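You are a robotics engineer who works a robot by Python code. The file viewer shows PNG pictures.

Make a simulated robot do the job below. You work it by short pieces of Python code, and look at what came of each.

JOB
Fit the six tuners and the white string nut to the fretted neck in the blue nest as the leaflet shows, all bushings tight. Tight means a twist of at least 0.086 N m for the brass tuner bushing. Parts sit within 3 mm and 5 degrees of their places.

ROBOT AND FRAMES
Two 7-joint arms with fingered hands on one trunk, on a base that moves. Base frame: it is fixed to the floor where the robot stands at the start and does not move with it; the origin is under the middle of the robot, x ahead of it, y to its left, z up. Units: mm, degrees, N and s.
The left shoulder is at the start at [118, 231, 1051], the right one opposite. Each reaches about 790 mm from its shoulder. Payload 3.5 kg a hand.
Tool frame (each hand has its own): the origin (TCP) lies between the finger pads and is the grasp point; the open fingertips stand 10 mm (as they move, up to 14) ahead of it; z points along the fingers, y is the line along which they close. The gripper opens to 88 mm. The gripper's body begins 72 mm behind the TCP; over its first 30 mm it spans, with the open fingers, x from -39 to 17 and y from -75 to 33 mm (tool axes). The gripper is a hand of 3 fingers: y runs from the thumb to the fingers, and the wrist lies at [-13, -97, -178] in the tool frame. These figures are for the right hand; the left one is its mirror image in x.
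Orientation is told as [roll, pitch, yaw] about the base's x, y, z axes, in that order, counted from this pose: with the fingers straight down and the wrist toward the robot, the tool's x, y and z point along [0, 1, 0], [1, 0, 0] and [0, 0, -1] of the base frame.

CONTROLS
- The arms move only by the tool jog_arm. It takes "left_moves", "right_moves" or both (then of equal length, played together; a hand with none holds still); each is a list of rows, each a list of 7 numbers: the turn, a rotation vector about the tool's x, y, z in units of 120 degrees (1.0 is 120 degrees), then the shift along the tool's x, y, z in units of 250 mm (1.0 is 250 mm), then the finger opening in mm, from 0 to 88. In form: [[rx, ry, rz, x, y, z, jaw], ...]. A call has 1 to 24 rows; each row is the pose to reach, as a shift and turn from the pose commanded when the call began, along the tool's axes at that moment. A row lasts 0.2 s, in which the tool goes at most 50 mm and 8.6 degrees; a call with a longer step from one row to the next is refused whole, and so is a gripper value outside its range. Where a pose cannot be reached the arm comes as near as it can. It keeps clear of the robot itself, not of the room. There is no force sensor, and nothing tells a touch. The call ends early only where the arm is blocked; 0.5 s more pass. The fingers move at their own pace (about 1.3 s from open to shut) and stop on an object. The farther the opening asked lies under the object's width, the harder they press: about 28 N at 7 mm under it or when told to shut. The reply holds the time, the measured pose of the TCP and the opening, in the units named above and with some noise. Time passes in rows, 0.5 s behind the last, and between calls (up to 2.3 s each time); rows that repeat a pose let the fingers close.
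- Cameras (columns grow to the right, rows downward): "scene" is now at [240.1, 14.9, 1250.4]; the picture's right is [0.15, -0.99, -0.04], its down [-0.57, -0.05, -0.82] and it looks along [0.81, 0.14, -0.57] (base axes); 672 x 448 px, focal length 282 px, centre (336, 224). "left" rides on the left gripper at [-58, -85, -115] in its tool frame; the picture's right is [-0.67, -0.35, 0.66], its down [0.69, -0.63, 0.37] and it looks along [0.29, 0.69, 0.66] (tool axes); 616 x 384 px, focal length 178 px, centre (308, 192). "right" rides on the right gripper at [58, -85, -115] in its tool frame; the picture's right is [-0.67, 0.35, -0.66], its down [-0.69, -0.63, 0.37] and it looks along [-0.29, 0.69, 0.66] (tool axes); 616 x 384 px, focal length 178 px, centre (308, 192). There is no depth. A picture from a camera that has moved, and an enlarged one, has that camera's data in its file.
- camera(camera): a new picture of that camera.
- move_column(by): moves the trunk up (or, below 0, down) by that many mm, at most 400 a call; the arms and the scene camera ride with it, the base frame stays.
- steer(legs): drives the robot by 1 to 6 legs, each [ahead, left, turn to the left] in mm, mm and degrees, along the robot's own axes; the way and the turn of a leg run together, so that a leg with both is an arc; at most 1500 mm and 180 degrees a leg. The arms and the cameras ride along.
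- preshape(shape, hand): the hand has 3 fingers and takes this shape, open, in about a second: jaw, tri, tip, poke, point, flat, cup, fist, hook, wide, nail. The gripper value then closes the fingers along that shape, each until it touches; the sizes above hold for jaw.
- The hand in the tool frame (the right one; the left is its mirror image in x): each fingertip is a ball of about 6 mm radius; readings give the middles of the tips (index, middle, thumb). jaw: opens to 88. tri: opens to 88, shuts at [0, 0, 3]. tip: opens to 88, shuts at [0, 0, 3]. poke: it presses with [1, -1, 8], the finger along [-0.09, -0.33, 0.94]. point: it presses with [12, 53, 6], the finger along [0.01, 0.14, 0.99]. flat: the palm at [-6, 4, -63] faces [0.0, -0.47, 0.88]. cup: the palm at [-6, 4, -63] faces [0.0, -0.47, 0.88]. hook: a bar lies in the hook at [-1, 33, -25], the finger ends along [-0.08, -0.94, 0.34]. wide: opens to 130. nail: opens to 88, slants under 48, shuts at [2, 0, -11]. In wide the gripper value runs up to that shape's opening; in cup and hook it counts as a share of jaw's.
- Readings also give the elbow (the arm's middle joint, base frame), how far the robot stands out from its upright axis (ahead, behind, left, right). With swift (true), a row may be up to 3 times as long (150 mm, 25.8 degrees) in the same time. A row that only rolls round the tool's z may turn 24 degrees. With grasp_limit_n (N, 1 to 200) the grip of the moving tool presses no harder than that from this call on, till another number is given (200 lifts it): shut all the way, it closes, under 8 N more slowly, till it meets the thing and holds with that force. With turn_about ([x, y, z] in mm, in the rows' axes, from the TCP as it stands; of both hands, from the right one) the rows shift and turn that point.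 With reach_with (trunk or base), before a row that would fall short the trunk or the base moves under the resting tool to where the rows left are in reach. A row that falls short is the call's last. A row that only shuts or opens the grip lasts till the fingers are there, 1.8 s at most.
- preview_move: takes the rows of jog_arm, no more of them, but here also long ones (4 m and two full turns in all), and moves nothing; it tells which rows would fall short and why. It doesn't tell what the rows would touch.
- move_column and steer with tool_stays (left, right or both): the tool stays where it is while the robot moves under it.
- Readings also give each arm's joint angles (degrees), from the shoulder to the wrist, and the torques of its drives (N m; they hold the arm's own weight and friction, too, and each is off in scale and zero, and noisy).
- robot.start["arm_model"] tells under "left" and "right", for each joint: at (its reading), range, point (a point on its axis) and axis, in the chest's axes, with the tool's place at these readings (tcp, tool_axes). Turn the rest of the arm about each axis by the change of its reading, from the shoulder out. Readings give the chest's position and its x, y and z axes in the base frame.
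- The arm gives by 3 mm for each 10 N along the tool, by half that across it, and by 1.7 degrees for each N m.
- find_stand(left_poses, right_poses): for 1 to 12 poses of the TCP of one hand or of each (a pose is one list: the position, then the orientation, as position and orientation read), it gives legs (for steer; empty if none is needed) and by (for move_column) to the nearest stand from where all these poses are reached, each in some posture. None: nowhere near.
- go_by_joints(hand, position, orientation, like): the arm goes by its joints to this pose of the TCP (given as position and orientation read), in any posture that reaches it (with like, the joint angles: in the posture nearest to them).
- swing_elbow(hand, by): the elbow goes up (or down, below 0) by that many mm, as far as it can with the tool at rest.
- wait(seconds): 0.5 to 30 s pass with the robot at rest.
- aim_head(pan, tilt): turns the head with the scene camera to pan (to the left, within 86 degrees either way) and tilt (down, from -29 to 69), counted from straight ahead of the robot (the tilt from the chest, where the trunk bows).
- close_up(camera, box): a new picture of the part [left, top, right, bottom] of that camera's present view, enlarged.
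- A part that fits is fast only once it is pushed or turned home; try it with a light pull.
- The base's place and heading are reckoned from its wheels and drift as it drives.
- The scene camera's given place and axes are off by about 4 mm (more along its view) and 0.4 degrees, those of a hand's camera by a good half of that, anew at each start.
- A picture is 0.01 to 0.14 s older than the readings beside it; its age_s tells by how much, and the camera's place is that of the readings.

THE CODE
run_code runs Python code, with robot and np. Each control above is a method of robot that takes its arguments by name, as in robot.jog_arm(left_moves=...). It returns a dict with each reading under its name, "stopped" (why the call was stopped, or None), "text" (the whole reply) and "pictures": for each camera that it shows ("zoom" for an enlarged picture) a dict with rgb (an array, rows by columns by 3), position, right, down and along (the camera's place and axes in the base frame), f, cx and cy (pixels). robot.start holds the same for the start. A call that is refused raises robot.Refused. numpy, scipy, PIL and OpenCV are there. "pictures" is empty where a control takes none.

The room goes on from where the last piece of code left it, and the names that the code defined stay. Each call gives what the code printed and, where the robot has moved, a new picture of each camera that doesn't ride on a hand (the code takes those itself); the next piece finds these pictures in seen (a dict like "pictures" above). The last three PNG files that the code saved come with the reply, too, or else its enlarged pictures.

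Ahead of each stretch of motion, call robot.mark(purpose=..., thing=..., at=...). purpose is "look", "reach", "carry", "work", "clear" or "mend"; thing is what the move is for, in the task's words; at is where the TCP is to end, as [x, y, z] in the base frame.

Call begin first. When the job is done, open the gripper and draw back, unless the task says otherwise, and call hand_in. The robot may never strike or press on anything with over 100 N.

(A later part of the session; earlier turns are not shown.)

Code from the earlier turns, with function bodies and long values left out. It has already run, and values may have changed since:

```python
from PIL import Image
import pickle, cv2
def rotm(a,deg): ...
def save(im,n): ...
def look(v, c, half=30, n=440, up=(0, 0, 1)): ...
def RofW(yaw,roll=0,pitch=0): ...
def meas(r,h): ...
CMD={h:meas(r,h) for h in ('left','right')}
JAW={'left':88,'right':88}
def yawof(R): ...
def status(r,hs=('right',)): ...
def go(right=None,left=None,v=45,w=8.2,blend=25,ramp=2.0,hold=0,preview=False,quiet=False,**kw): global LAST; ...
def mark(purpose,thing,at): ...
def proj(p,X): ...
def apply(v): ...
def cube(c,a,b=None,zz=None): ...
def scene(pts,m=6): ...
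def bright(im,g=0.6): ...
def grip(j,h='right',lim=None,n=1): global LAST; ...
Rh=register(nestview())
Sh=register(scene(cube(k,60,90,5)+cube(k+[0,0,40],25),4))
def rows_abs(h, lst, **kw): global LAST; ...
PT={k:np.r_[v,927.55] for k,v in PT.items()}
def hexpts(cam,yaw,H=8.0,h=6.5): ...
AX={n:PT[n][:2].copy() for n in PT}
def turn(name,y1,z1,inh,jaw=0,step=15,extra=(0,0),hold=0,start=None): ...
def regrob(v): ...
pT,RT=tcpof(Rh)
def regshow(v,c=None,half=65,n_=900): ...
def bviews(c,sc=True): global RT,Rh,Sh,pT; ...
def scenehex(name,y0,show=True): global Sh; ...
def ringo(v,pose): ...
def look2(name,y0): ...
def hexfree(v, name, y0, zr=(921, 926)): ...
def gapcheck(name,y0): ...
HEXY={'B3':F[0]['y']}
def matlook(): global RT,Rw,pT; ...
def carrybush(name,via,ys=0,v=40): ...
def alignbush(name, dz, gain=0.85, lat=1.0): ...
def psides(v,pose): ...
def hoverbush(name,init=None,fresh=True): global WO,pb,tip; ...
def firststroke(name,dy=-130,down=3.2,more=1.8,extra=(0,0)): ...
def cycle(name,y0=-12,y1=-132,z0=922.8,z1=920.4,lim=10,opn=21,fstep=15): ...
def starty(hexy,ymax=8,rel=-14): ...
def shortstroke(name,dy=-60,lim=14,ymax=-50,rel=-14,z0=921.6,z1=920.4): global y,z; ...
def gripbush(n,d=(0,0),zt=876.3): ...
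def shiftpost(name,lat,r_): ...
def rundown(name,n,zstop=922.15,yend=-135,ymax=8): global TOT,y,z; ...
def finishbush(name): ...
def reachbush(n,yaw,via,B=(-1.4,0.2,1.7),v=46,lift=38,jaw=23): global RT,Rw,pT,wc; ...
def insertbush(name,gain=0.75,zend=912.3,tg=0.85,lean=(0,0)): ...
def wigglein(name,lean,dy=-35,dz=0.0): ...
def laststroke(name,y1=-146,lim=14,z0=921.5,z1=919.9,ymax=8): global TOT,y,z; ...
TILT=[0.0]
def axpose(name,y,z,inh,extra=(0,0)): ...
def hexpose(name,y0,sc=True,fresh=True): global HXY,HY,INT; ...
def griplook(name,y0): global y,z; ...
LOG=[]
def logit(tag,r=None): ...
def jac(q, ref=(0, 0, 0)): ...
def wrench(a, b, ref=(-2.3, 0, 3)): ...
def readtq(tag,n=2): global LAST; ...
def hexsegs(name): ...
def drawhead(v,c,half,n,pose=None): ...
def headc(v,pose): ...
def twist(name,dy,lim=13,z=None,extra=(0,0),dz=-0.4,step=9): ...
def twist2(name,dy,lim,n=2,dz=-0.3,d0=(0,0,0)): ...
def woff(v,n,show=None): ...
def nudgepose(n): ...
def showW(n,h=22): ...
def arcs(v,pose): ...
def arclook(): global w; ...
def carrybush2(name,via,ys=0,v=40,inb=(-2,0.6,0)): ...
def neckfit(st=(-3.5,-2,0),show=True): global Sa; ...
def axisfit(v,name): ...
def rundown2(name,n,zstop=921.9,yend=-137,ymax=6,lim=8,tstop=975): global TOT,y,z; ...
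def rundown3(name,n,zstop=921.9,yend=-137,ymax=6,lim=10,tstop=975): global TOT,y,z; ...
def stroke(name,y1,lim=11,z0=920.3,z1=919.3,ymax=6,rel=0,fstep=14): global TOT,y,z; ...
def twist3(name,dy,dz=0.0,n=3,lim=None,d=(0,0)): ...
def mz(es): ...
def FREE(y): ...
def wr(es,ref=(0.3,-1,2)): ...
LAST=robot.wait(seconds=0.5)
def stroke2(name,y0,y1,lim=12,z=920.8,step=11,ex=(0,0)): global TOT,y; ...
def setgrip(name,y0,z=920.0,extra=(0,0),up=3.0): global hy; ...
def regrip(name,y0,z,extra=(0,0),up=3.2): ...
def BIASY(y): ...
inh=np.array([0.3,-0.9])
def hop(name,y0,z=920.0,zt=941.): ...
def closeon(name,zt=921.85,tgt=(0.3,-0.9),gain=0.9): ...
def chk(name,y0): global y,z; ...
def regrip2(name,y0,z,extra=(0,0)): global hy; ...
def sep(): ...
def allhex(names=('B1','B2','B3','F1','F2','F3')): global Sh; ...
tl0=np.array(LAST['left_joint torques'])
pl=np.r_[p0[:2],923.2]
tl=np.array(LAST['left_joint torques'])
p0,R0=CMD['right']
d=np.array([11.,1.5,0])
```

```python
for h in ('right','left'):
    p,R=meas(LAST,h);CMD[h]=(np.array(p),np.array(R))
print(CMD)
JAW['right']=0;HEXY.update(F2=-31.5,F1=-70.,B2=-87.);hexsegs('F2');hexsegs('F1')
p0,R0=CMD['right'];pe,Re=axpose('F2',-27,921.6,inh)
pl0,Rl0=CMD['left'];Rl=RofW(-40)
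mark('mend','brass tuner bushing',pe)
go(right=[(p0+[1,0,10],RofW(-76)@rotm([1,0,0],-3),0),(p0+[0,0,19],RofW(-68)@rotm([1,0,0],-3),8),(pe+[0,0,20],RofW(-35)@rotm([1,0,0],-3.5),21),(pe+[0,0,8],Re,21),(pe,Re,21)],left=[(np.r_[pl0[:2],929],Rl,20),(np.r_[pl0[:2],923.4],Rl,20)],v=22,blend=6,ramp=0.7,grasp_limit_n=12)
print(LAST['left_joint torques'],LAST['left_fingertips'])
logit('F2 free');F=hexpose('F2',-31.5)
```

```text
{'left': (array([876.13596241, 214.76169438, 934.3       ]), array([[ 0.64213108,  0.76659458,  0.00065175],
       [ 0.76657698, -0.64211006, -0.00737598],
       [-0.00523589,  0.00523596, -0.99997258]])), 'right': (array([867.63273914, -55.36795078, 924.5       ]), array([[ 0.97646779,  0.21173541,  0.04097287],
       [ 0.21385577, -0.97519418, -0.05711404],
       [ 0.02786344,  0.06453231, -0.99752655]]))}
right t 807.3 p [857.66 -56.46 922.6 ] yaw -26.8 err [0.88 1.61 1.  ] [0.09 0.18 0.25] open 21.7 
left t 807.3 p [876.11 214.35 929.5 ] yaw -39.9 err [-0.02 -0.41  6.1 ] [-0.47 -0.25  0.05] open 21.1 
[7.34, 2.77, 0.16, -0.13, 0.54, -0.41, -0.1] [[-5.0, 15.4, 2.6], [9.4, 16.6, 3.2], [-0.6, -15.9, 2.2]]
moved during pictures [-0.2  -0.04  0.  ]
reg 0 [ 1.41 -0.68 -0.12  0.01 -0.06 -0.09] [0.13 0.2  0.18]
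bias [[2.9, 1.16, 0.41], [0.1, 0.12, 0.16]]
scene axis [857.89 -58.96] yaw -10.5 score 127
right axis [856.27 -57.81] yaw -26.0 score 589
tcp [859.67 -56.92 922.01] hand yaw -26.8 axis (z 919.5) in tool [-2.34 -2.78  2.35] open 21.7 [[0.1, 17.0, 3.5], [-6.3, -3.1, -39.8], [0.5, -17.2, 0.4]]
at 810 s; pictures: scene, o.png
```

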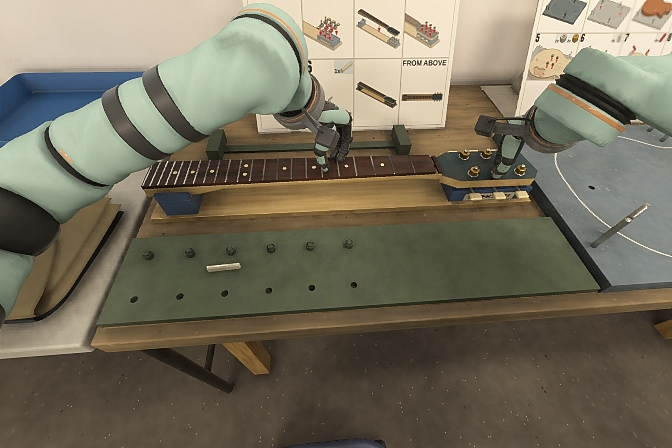

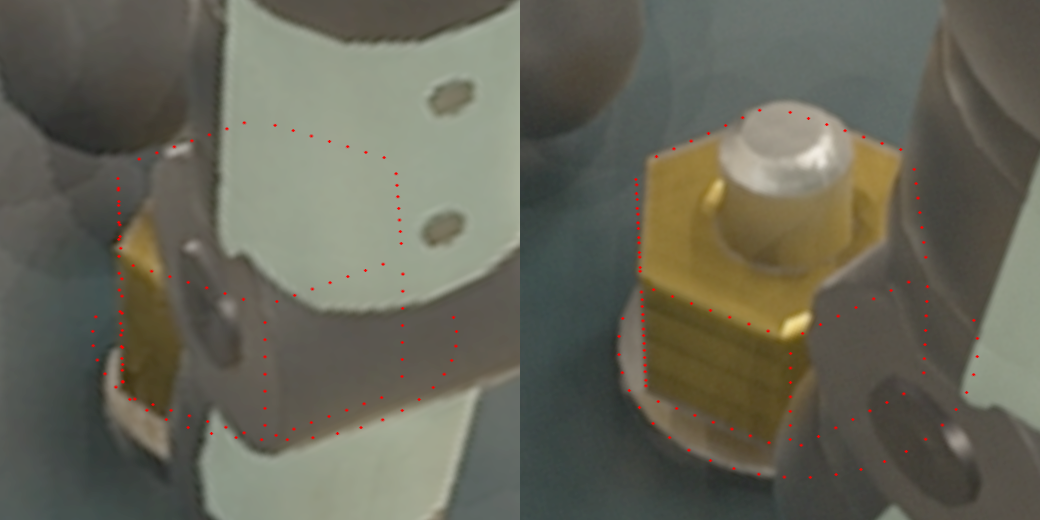

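```python
CMD['right']=(CMD['right'][0]+[3.6,1.4,-2.0],CMD['right'][1])
AX['F2']=np.array([855.9,-57.7])
def centre(name,zt=922.5,tgt=(0.4,-0.9),gain=0.95,jaw=19):
    p0,R0=CMD['right'];d=(INT[:2]-tgt)*gain;p1=p0+R0@np.r_[d,0];p1[2]=p0[2]+zt-pT[2]
    mark('reach','brass tuner bushing',p1)
    rows_abs('right',[(p1,R0,jaw)]);logit(name+' free');return hexpose(name,yawof(R0)-3)
F=centre('F2',jaw=21)
```

```text
right t 810.7 p [855.72 -58.57 922.6 ] yaw -26.8 err [-1.89 -0.38  2.51] [0.09 0.18 0.25] open 21.7 
reg 0 [ 0.58 -0.29 -0.18  0.03 -0.05 -0.11] [0.13 0.2  0.18]
bias [[-1.09, -0.81, 2.52], [0.12, 0.13, 0.14]]
scene axis [855.84 -58.22] yaw -31.5 score 283
right axis [856.14 -57.9 ] yaw -31.5 score 845
tcp [856.53 -59.   922.61] hand yaw -26.9 axis (z 919.5) in tool [ 0.8  -1.02  3.06] open 21.7 [[0.1, 17.0, 3.5], [-6.3, -3.1, -39.8], [0.5, -17.2, 0.4]]
at 812 s; pictures: scene, o.png
```

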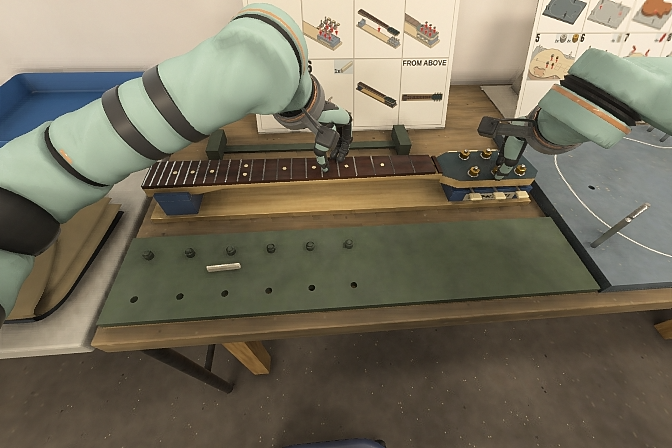

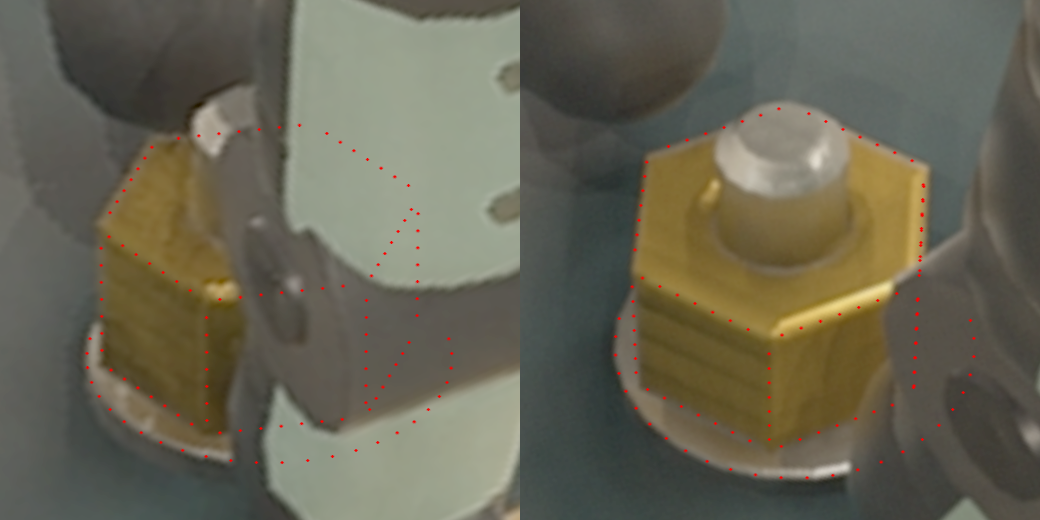

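```python
mark('work','brass tuner bushing',CMD['right'][0])
grip(9,lim=12);logit('F2 grip');chk('F2',-31)
```

```text
right t 813.4 p [854.02 -57.67 925.9 ] yaw -26.9 err [-3.59  0.52  5.81] [ 0.09 -0.05  0.16] open 10.0 
[[1.5, 7.6, 3.6], [-6.3, -3.1, -39.8], [0.4, -9.1, 0.6]]
moved during pictures [-0.76  0.77  0.3 ]
moved during pictures [ 0.62 -0.59 -0.3 ]
moved during pictures [-0.24 -0.35  0.1 ]
scene axis [856.3  -57.76] 0.44137316096409424 hex z 922.55 yaw -11 score 316 open 10.0 [[1.5, 7.6, 3.6], [-6.3, -3.1, -39.8], [0.4, -9.1, 0.6]]
reg 0 [ 0.95 -0.54 -0.02 -0.01 -0.04 -0.08] [0.14 0.19 0.19]
bias [[-1.35, -0.13, 5.9], [0.08, -0.09, 0.08]]
TCP z 925.99 yaw -26.9 axis in tool [ 0.37 -1.  ] | rel scene 16 hand 12 (301) | sep 16.7 | wrench [ 0.947  1.107  9.424 -0.036]
at 817 s; pictures: scene, o.png
```

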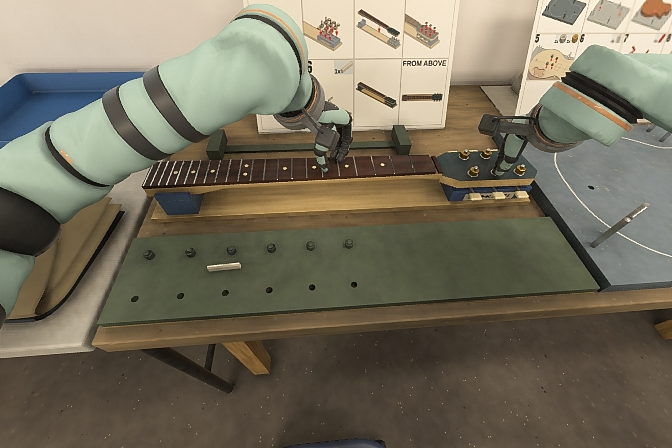

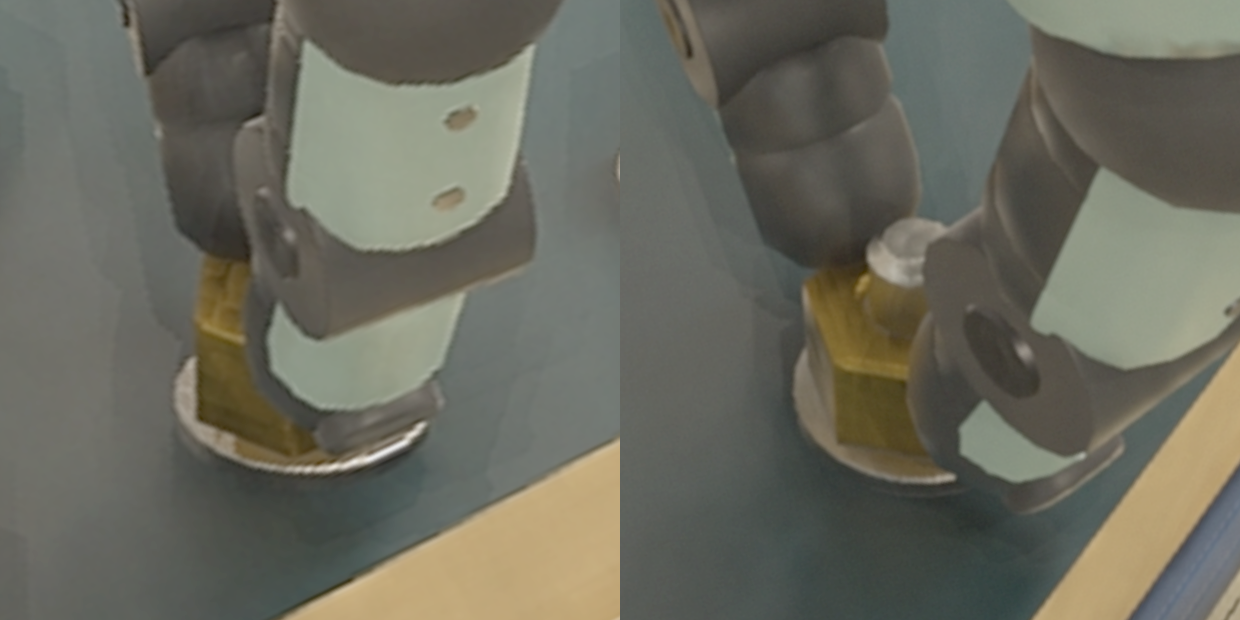

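```python
TILT[0]=-2.0
p0,R0=CMD['right'];pe,Re=axpose('F2',-8,919.9,inh)
mark('reach','brass tuner bushing',pe)
pu=p0+[0,0,3];Rm=RofW(-20)@rotm([1,0,0],-2.8);Rm2=RofW(-13)@rotm([1,0,0],-2)
rows_abs('right',[(pu,R0,21),(pu,Rm,21),(pe+[0,0,2],Rm2,21),(pe,Re,21)],grasp_limit_n=7)
logit('F2 free');F=hexpose('F2',-11)
```

```text
right t 818.5 p [855.33 -58.13 922.3 ] yaw -7.7 err [-1.89  0.18  2.4 ] [-0.1   0.01  0.35] open 21.2 
moved during pictures [0. 0. 0.]
reg 0 [ 1.04 -0.56 -0.4   0.1  -0.04 -0.18] [0.12 0.22 0.23]
bias [[-0.52, -0.58, 2.25], [0.0, -0.02, 0.17]]
scene axis [856.33 -57.54] yaw -11.0 score 677
right axis [856.26 -57.6 ] yaw -13.0 score 823
tcp [856.7  -58.89 922.15] hand yaw -7.8 axis (z 919.5) in tool [ 1.22 -0.7   2.63] open 21.2 [[0.7, 16.3, 3.5], [-6.3, -3.1, -39.8], [0.2, -17.6, 1.3]]
at 821 s; pictures: scene, o.png
```

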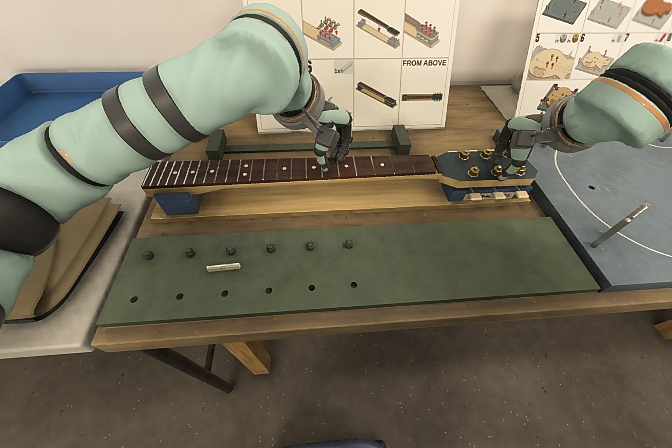

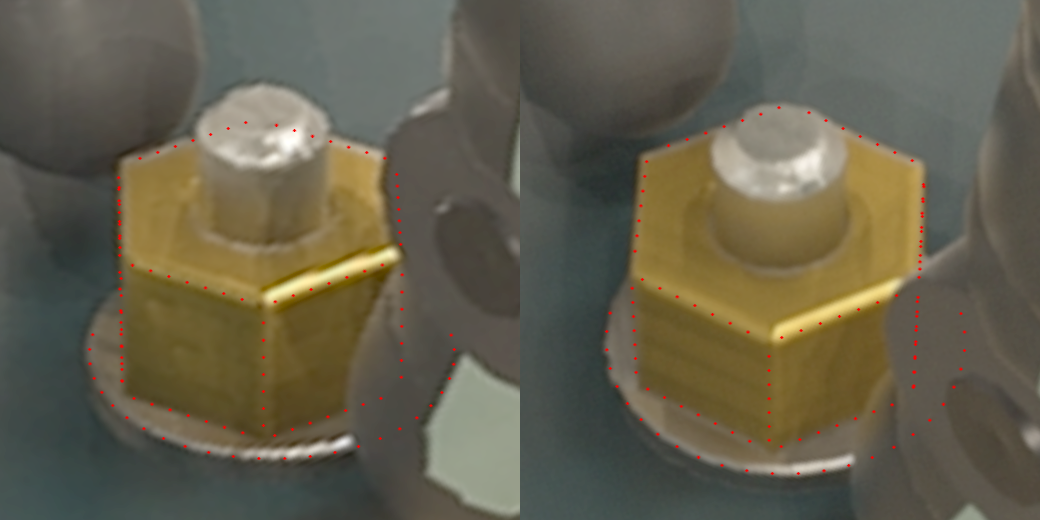

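```python
AX['F2']=np.array([856.0,-57.6])
def okgrip():
    t=LAST['right_fingertips'];return sep()>17.3 and LAST['right_opening']>4.0 and t[0][2]<5.6 and abs(meas(LAST,'right')[0][2]-CMD['right'][0][2])<4.3
def bail(name):
    p0,R0=CMD['right'];mark('mend','brass tuner bushing',p0+[0,0,3]);rows_abs('right',[(p0+[0,0,2.5],R0,12),(p0+[0,0,3],R0,21)],grasp_limit_n=3);print('BAILED')
def pinch(name):
    mark('work','brass tuner bushing',CMD['right'][0]);grip(0,lim=7);logit(name+' grip')
    if not okgrip(): bail(name);return False
    return True
def tw(name,dy,dz=0.0,lim=12,push=0.0,n=None):
    y1=yawof(CMD['right'][1])+dy;d=-push*RofW(y1)[:2,0]
    twist3(name,dy,dz,n=n or max(1,int(np.ceil(abs(dy)/8.0))),lim=lim,d=d);print('   wrench',wr(LOG[-1:])[[0,1,2,5]],LAST['right_joint torques'][4:],LAST['right_fingertips'][::2])
    if not okgrip(): bail(name);return False
    return True
F=centre('F2',zt=923.0,jaw=21)
```

```text
right t 821.9 p [855.14 -57.66 922.7 ] yaw -7.8 err [-2.37 -0.09  1.95] [-0.1   0.01  0.25] open 21.2 
reg 0 [ 1.13 -0.43 -0.4   0.05 -0.03 -0.13] [0.12 0.21 0.22]
bias [[-0.99, -0.82, 1.9], [-0.04, -0.01, 0.12]]
scene axis [856.35 -57.61] yaw -11.0 score 648
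right axis [856.31 -57.48] yaw -13.0 score 809
tcp [856.53 -58.38 922.65] hand yaw -7.9 axis (z 919.5) in tool [ 0.87 -0.45  3.13] open 21.2 [[0.7, 16.3, 3.5], [-6.3, -3.1, -39.8], [0.2, -17.6, 1.3]]
at 824 s; pictures: scene, o.png
```

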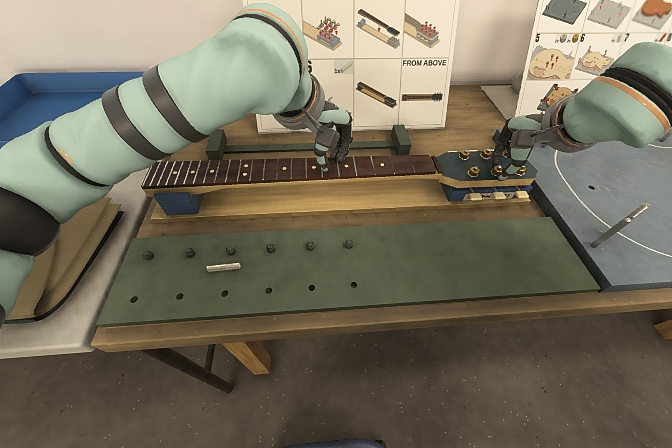

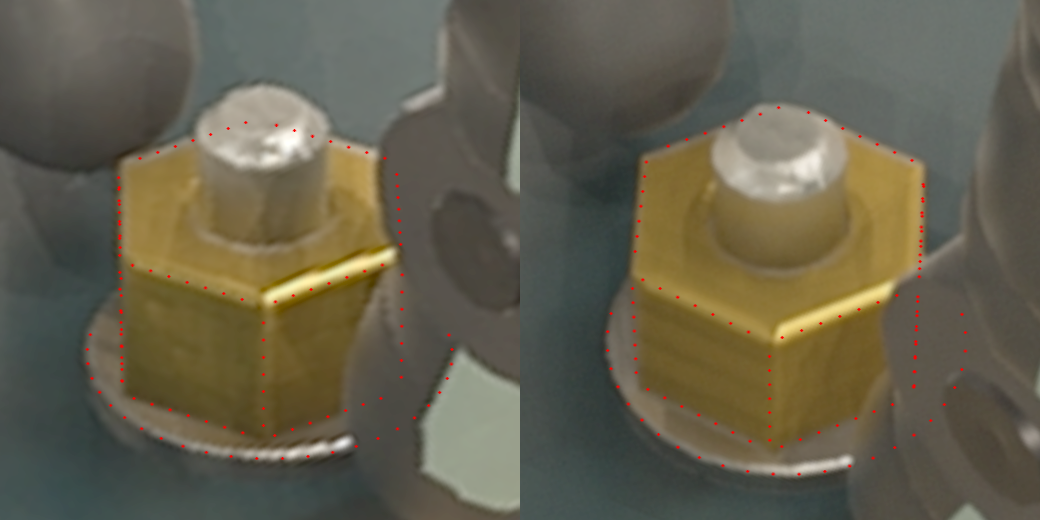

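```python
import inspect,linecache
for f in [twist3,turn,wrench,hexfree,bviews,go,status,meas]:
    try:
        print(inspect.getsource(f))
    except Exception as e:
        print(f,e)
ks=sorted([k for k in linecache.cache if k.startswith('code')],key=lambda s:int(''.join(c for c in s if c.isdigit()) or 0))
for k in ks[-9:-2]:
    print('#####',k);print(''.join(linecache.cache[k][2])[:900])
print(inh,BIASY(-8),BIASY(-50))
```

```text
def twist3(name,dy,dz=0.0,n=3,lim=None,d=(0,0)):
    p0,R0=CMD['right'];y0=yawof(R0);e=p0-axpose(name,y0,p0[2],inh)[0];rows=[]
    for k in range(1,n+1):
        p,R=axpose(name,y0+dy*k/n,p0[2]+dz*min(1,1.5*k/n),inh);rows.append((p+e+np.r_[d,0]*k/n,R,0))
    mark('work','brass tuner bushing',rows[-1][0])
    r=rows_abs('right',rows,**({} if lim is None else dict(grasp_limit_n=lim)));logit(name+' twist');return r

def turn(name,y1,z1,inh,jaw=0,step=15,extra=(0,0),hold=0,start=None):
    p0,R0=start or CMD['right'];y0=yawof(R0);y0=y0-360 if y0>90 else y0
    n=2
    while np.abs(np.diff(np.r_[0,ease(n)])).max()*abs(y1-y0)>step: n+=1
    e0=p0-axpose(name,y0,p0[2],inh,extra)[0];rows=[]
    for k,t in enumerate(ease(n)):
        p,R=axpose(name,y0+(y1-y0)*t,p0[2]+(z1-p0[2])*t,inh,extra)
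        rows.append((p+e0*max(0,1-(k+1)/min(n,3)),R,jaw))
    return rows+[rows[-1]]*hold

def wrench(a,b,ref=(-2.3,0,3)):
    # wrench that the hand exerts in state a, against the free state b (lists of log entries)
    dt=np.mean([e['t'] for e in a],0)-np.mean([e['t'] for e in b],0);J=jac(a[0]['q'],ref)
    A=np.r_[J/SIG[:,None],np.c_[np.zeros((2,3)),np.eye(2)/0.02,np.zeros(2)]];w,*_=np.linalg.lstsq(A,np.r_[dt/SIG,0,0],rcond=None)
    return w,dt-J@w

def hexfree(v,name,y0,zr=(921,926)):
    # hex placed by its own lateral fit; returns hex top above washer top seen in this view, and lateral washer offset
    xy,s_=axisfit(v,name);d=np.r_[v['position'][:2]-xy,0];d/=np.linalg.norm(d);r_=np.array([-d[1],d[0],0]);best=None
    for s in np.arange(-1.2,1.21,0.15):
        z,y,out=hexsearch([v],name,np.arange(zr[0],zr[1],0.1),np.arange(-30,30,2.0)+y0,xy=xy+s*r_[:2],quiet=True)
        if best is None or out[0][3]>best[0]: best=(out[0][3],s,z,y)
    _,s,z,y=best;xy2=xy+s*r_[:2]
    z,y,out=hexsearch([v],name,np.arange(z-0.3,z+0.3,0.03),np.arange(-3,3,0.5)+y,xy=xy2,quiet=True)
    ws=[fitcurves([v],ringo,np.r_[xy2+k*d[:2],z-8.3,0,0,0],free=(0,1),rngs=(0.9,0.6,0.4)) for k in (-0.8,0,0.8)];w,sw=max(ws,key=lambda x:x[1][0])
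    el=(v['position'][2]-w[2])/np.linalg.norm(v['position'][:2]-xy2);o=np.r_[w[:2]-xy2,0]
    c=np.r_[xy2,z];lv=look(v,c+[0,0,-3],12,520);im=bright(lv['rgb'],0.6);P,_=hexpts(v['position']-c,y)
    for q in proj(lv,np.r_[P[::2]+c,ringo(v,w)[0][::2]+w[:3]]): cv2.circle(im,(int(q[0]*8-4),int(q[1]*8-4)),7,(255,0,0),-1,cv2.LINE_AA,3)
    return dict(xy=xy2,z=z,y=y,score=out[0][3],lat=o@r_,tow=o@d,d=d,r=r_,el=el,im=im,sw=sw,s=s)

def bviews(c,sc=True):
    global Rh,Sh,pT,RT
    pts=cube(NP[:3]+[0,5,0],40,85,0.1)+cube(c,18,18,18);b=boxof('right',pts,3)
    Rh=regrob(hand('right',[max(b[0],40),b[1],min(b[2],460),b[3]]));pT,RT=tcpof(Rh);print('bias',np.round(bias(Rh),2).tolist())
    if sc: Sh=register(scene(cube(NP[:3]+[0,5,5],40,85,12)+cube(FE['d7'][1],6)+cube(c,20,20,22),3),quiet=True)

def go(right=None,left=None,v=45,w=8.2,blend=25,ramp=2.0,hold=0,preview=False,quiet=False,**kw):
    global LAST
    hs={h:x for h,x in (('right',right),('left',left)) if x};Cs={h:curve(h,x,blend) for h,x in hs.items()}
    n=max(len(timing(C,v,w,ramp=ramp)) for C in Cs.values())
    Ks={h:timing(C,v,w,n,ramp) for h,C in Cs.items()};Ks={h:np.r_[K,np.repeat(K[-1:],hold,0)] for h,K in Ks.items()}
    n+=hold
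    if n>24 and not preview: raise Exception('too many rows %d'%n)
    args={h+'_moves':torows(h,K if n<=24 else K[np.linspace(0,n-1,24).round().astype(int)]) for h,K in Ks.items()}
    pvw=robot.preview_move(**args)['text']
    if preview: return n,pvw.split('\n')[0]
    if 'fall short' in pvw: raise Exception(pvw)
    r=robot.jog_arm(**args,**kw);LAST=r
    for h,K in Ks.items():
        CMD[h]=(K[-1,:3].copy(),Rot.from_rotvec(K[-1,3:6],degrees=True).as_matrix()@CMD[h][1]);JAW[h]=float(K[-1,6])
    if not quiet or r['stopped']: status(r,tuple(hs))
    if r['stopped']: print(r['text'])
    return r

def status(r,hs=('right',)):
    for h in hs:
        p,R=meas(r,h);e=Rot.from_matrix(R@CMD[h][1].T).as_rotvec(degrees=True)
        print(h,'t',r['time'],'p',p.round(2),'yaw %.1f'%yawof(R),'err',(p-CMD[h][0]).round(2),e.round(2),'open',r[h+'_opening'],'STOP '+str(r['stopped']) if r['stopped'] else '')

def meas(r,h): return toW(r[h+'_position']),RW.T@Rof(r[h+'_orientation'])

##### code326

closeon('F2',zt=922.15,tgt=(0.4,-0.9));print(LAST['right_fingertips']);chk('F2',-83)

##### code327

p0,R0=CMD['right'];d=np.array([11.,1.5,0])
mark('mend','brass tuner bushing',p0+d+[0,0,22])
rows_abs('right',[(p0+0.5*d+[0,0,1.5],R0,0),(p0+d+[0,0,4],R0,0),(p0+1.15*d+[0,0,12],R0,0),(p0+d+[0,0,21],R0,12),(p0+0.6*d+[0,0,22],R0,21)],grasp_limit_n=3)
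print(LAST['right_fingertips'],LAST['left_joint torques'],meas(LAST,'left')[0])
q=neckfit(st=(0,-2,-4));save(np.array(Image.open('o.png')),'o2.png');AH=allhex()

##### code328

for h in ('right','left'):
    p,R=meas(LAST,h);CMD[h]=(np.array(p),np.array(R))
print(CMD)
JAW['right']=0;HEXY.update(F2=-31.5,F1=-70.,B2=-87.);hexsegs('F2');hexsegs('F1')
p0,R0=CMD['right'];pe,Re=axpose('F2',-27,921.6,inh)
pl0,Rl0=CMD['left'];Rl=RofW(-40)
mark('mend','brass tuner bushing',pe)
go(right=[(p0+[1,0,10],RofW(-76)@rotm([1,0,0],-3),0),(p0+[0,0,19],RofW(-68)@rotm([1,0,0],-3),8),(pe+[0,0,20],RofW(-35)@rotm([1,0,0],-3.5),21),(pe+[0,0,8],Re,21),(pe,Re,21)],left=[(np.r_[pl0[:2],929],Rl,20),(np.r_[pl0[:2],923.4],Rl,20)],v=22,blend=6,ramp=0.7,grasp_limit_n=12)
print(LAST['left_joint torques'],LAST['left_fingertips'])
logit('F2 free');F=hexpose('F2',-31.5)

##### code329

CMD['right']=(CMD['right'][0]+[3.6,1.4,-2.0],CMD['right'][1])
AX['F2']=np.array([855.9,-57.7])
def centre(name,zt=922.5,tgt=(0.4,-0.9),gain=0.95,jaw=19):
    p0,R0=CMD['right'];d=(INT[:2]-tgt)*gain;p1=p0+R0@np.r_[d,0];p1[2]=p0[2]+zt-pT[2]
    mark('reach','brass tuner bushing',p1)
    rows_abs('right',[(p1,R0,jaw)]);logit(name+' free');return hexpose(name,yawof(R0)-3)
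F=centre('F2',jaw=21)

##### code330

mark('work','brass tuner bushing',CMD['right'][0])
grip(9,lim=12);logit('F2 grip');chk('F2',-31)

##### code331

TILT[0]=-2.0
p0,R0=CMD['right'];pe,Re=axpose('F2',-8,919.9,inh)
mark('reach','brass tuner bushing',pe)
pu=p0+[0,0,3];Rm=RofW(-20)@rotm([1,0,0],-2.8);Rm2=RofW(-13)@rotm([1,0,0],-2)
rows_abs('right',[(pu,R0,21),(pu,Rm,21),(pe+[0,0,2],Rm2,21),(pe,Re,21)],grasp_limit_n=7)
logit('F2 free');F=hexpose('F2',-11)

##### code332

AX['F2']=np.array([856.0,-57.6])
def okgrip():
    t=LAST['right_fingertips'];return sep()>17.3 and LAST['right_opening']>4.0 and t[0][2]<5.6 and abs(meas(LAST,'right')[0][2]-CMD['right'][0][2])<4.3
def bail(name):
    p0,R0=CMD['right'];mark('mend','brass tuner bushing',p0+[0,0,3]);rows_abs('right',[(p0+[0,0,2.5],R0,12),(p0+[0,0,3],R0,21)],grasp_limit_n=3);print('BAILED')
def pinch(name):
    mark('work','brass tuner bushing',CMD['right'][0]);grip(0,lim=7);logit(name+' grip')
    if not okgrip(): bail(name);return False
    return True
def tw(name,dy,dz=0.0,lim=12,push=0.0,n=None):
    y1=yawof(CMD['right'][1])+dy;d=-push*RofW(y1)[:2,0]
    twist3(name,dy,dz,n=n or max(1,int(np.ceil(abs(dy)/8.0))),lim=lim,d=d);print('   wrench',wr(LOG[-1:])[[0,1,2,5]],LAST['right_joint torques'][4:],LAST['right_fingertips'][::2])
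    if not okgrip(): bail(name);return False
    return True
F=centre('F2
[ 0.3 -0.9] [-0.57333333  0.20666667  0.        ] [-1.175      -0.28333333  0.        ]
at 824 s; pictures: none, as the robot has not moved
```

```python
HEXY['F2']=-12.
ok=pinch('F2')
if ok: ok=tw('F2',-48,0.3,lim=10)
print(ok,sep())
save(bright(look(scene(cube(np.r_[PT['F2'][:2],924],20,20,22),3),np.r_[PT['F2'][:2],921],20,620)['rgb'],0.6),'o.png')
```

```text
right t 824.7 p [853.68 -56.41 927.6 ] yaw -7.9 err [-3.83  1.15  6.85] [ 0.06 -0.31  0.15] open 0.1 
[[0.4, 5.4, 4.3], [-6.3, -3.1, -39.8], [0.6, -6.1, 3.0]]
right t 826.0 p [856.11 -58.49 925.5 ] yaw -8.0 err [-1.4  -0.93  1.75] [-0.1   0.01 -0.05] open 21.4 
BAILED
False 33.9
at 826 s; pictures: scene, o.png
```

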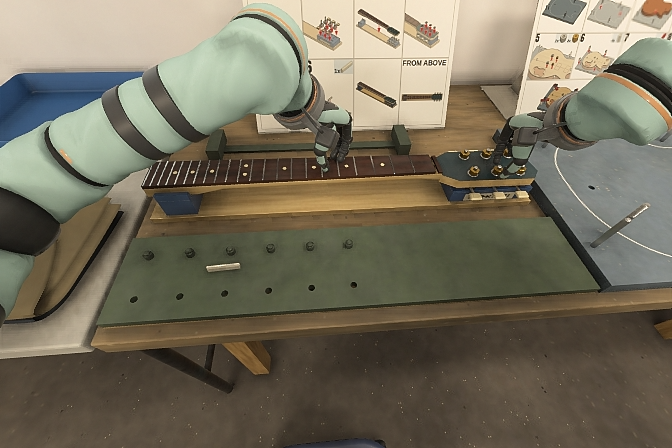

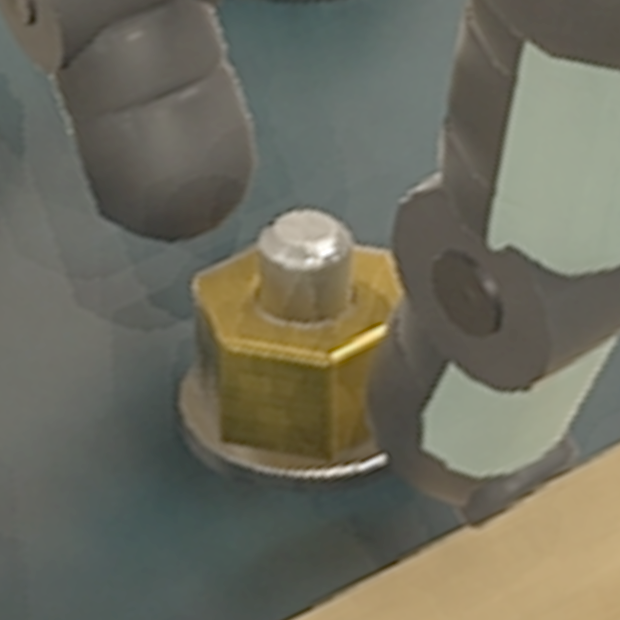

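```python
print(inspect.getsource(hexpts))
import re
ks=sorted([k for k in linecache.cache if k.startswith('code')],key=lambda s:int(''.join(c for c in s if c.isdigit()) or 0))
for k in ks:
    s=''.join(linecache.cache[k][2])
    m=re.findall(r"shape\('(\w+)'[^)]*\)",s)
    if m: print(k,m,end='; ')
print()
print(len(LOG))
for i,e in enumerate(LOG):
    t=e['tips'];yw=yawof(e['R'])
    if t[1][2]<-20: print(i,e['tag'],'yaw %.0f cmd'%yw,e['p'].round(1),'op',e['op'],'idx',t[0],'th',t[2])
```

```text
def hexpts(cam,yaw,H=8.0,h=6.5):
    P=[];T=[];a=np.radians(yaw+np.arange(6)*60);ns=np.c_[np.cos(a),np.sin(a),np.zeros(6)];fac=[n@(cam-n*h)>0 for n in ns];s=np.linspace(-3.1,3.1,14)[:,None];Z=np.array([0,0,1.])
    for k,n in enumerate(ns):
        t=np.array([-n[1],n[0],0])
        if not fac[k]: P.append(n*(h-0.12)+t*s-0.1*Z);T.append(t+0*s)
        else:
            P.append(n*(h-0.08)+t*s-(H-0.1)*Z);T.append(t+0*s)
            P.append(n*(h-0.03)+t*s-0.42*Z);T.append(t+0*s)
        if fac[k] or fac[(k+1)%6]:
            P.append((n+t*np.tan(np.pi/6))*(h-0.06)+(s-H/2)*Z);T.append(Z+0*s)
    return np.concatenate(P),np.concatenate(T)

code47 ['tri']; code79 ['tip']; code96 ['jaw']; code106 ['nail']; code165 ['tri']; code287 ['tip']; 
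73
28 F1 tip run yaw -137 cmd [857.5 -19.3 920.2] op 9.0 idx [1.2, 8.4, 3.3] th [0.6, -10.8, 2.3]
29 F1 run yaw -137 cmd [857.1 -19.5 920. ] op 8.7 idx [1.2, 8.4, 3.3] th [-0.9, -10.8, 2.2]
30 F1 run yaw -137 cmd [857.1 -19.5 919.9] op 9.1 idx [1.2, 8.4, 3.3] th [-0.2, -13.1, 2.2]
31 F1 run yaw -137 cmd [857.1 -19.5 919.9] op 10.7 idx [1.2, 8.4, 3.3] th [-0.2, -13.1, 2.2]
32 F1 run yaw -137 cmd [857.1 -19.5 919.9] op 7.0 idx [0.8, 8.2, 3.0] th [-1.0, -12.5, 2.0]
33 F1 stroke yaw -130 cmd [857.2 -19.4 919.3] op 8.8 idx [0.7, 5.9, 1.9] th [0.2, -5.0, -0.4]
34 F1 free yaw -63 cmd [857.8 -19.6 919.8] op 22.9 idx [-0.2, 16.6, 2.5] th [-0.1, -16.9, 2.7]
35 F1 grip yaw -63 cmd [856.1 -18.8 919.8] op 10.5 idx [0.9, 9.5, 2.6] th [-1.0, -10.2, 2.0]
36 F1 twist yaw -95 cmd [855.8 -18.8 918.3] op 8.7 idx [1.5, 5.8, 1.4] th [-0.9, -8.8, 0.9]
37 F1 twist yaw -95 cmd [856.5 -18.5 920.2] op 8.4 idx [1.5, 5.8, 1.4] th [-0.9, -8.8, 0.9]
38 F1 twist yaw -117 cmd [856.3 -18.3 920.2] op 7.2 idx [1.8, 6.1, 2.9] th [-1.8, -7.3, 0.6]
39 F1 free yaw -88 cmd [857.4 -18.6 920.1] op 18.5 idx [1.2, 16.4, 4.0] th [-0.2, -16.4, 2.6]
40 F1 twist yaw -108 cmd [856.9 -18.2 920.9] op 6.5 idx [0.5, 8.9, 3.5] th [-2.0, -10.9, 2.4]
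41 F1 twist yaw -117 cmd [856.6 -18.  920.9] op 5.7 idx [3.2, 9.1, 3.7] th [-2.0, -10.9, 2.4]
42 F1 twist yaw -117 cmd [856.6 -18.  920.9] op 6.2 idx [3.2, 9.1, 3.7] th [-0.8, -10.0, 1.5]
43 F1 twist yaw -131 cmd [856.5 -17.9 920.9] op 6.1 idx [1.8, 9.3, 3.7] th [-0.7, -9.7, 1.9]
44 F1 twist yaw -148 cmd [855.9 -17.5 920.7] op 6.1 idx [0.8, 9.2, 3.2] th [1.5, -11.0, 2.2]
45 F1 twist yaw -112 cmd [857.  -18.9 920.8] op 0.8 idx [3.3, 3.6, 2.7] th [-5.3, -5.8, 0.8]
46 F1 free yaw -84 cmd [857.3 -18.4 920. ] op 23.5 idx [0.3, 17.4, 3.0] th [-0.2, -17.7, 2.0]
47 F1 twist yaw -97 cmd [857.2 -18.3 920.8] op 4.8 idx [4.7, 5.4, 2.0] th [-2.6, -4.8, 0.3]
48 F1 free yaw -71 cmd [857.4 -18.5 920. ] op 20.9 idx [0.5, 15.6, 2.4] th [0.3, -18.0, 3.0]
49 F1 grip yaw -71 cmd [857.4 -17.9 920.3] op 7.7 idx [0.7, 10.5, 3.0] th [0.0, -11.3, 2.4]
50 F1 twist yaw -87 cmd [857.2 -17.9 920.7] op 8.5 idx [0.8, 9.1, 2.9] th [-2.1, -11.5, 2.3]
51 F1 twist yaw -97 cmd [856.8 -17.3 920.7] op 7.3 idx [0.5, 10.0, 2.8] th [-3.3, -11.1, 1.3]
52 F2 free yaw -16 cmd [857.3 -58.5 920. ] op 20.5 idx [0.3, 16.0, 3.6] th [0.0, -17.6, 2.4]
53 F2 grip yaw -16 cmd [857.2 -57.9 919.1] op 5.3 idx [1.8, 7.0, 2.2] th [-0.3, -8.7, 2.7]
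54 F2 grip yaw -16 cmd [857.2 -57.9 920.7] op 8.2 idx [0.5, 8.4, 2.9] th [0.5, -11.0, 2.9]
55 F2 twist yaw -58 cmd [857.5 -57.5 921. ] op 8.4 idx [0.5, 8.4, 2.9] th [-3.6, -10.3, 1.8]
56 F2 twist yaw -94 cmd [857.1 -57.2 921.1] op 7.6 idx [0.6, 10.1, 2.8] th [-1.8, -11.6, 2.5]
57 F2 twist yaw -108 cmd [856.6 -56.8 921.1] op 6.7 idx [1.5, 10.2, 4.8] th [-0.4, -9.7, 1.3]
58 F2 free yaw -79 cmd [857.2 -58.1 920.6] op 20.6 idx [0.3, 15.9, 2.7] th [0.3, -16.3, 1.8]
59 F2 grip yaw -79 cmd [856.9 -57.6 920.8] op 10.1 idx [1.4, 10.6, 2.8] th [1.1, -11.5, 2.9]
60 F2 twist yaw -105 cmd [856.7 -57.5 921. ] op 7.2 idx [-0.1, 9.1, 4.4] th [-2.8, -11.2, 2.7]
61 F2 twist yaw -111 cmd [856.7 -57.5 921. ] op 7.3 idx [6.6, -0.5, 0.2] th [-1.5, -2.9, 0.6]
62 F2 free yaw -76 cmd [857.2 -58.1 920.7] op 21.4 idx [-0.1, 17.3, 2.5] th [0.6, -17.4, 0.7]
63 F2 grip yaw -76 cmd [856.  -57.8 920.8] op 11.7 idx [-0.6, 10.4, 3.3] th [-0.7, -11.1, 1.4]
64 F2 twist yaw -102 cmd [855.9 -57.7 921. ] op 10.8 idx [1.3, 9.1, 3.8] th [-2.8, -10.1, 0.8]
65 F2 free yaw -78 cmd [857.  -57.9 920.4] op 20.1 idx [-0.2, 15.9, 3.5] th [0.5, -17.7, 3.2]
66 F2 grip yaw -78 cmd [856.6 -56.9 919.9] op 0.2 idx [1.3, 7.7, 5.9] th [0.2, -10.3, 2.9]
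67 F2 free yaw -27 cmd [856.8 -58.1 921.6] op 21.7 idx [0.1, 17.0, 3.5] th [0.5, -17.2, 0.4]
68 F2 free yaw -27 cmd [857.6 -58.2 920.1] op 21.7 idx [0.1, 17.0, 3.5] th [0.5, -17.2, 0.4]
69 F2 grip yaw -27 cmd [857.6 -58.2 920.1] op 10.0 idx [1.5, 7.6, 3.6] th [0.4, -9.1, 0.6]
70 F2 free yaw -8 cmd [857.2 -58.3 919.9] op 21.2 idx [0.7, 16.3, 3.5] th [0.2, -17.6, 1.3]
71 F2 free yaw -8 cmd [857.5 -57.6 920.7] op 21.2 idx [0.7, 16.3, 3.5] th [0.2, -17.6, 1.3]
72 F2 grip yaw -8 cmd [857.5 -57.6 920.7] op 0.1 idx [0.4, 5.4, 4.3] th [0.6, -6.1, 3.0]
at 826 s; pictures: none, as the robot has not moved
```

```python
F=hexpose('F2',-12)
print([ (round(f['z'],2),f['y']) for f in F], meas(LAST,'right')[0],CMD['right'][0])
tips=np.array(LAST['right_fingertips'])
ims=[]
for v in (Sh,Rh):
    c=np.r_[PT['F2'][:2],926];lv=look(v,c,26,760);im=bright(lv['rgb'],0.6).copy()
    for t in (np.array([0.3,16.8,3.]),np.array([0.3,-17.2,2.3])):
        P=pT+RT@t;d=v['position']-P;d/=np.linalg.norm(d);a=np.cross(d,[0,0,1]);a/=np.linalg.norm(a);b=np.cross(d,a)
        pts=np.array([P+6*(np.cos(s)*a+np.sin(s)*b) for s in np.linspace(0,2*np.pi,40)]+[P])
        for q in proj(lv,pts): cv2.circle(im,(int(q[0]),int(q[1])),1,(255,0,0),-1)
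    ims.append(im)
save(np.hstack(ims),'o.png')
```

```text
reg 0 [ 0.39  0.64  0.23 -0.03 -0.03  0.05] [0.11 0.2  0.22]
bias [[-1.01, -0.95, 1.63], [-0.13, -0.02, -0.01]]
scene axis [856.08 -58.05] yaw 0.5 score 578
right axis [856.24 -57.91] yaw 1.0 score 769
tcp [856.5  -58.51 925.38] hand yaw -8.0 axis (z 919.5) in tool [ 0.57 -0.55  5.86] open 21.4 [[0.1, 16.2, 4.1], [-7.3, -2.9, -39.3], [-0.2, -17.7, 2.8]]
[(922.1, 0.5), (922.29, 1.0)] [856.11488581 -58.49189936 925.5       ] [857.51488178 -57.56682669 923.74620562]
at 830 s; pictures: o.png
```

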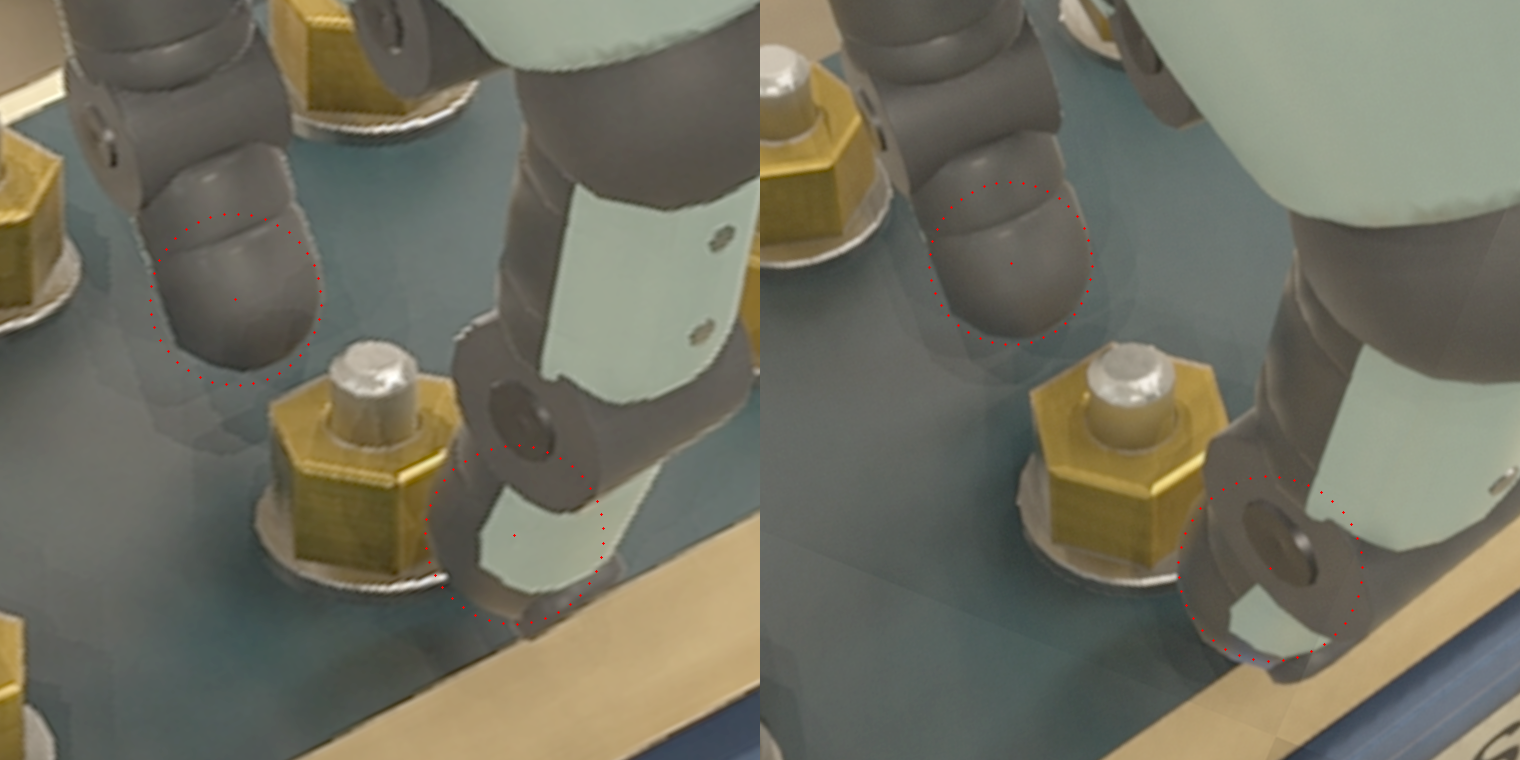

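```python
HEXY['F2']=0.5;AX['F2']=np.array([856.1,-57.8])
F=centre('F2',zt=922.4,tgt=(0.3,-0.6),jaw=21)
```

```text
right t 830.8 p [855.23 -59.17 921.2 ] yaw -7.9 err [-2.37 -1.86  0.43] [-0.2   0.03  0.14] open 21.7 
moved during pictures [-0.1  -0.02  0.2 ]
reg 0 [ 1.27  0.55  0.59  0.07 -0.05 -0.12] [0.11 0.2  0.22]
bias [[-0.44, -0.92, 1.58], [-0.13, -0.03, 0.02]]
scene axis [856.15 -58.12] yaw 1.0 score 529
right axis [856.24 -57.91] yaw 0.5 score 829
tcp [857.16 -58.24 922.35] hand yaw -8.0 axis (z 919.5) in tool [ 0.2  -1.06  2.81] open 21.7 [[0.1, 16.2, 4.1], [-7.3, -2.9, -39.3], [-0.2, -17.7, 2.8]]
at 834 s; pictures: scene, o.png
```

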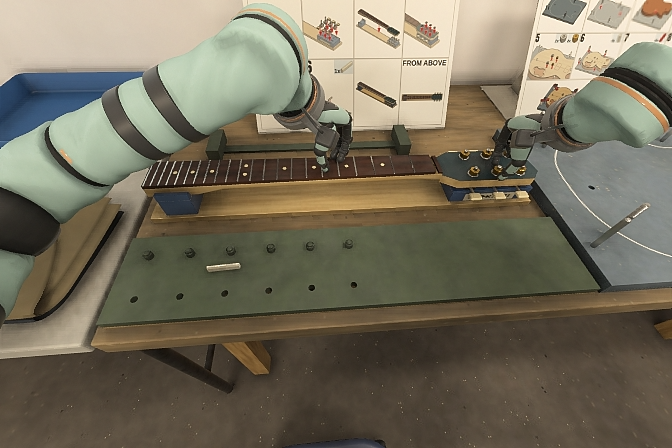

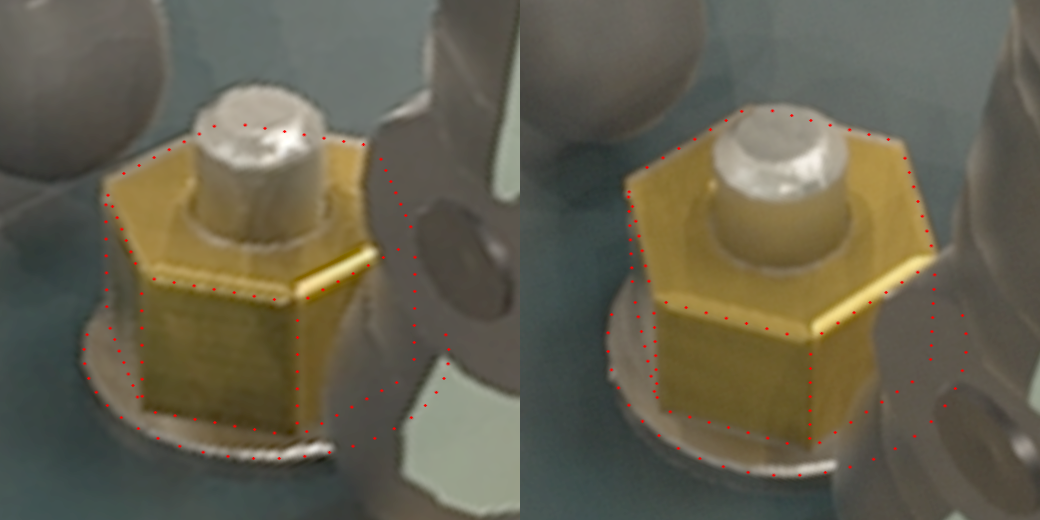

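```python
mark('work','brass tuner bushing',CMD['right'][0]);t0=robot.mark;grip(0,lim=3);logit('F2 grip3');print(sep())
chk('F2',-4)
```

```text
right t 834.7 p [855.23 -56.52 927.4 ] yaw -7.8 err [-2.37  0.79  6.63] [-0.03 -0.2   0.15] open 0.0 
[[1.0, 4.9, 3.5], [-7.3, -2.9, -39.3], [-0.3, -6.1, 3.3]]
11.0
moved during pictures [-0.6   1.01  0.2 ]
moved during pictures [ 0.08 -0.39 -0.1 ]
scene axis [855.84 -58.19] 0.09385215204543336 hex z 922.85 yaw -2 score 255 open 0.0 [[1.0, 4.9, 3.5], [-7.3, -2.9, -39.3], [-0.3, -6.1, 3.3]]
reg 0 [ 0.97  1.51  0.76 -0.04  0.01  0.02] [0.12 0.21 0.2 ]
bias [[-1.36, 2.93, 8.64], [-0.07, -0.18, 0.17]]
TCP z 929.41 yaw -7.8 axis in tool [-3.39 -0.05] | rel scene 6 hand -0 (229) | sep 11.0 | wrench [-1.46   0.105 12.038 -0.016]
at 838 s; pictures: scene, o.png
```

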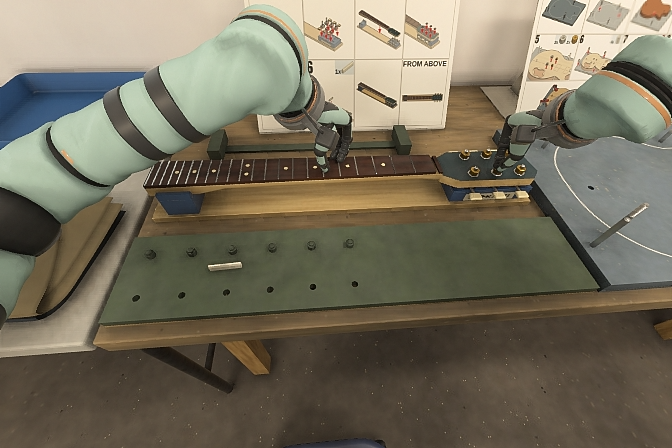

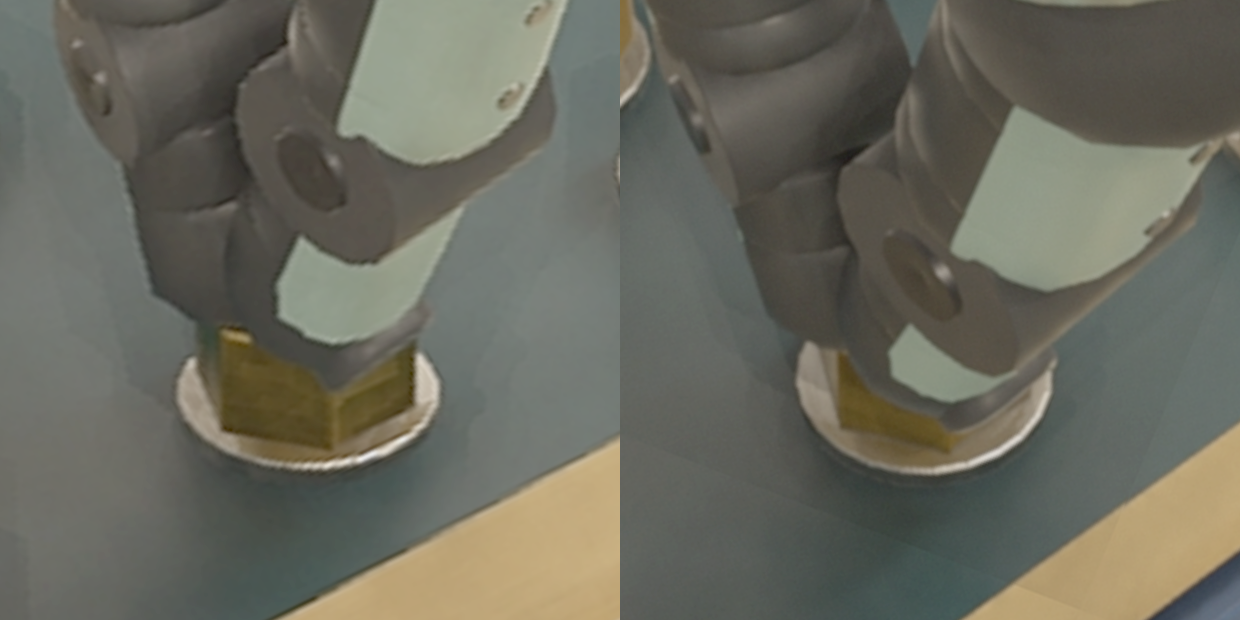

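```python
p0,R0=CMD['right'];mark('mend','brass tuner bushing',p0)
rows_abs('right',[(p0+[0,0,6],R0,8),(p0+[0,0,6],R0,21),(p0+[0,0,3],R0,21),(p0+[0,0,0.3],R0,21)],grasp_limit_n=3)
logit('F2 free');F=hexpose('F2',-2);print([round(f['z'],2) for f in F])
```

```text
right t 839.5 p [855.05 -56.66 923.2 ] yaw -7.9 err [-2.54  0.66  2.13] [-0.1   0.01  0.15] open 23.1 
reg 0 [ 1.6  -0.02 -0.15  0.02 -0.05 -0.08] [0.12 0.2  0.22]
bias [[-0.98, -0.04, 2.36], [-0.08, -0.04, 0.07]]
scene axis [855.68 -58.05] yaw 2.0 score 468
right axis [855.7  -57.78] yaw 2.0 score 685
tcp [856.62 -57.36 923.43] hand yaw -7.9 axis (z 919.5) in tool [-0.54 -0.99  3.9 ] open 23.1 [[-0.1, 17.8, 3.4], [-6.9, -3.1, -40.3], [0.7, -16.2, 1.8]]
[922.13, 922.23]
at 841 s; pictures: scene, o.png
```

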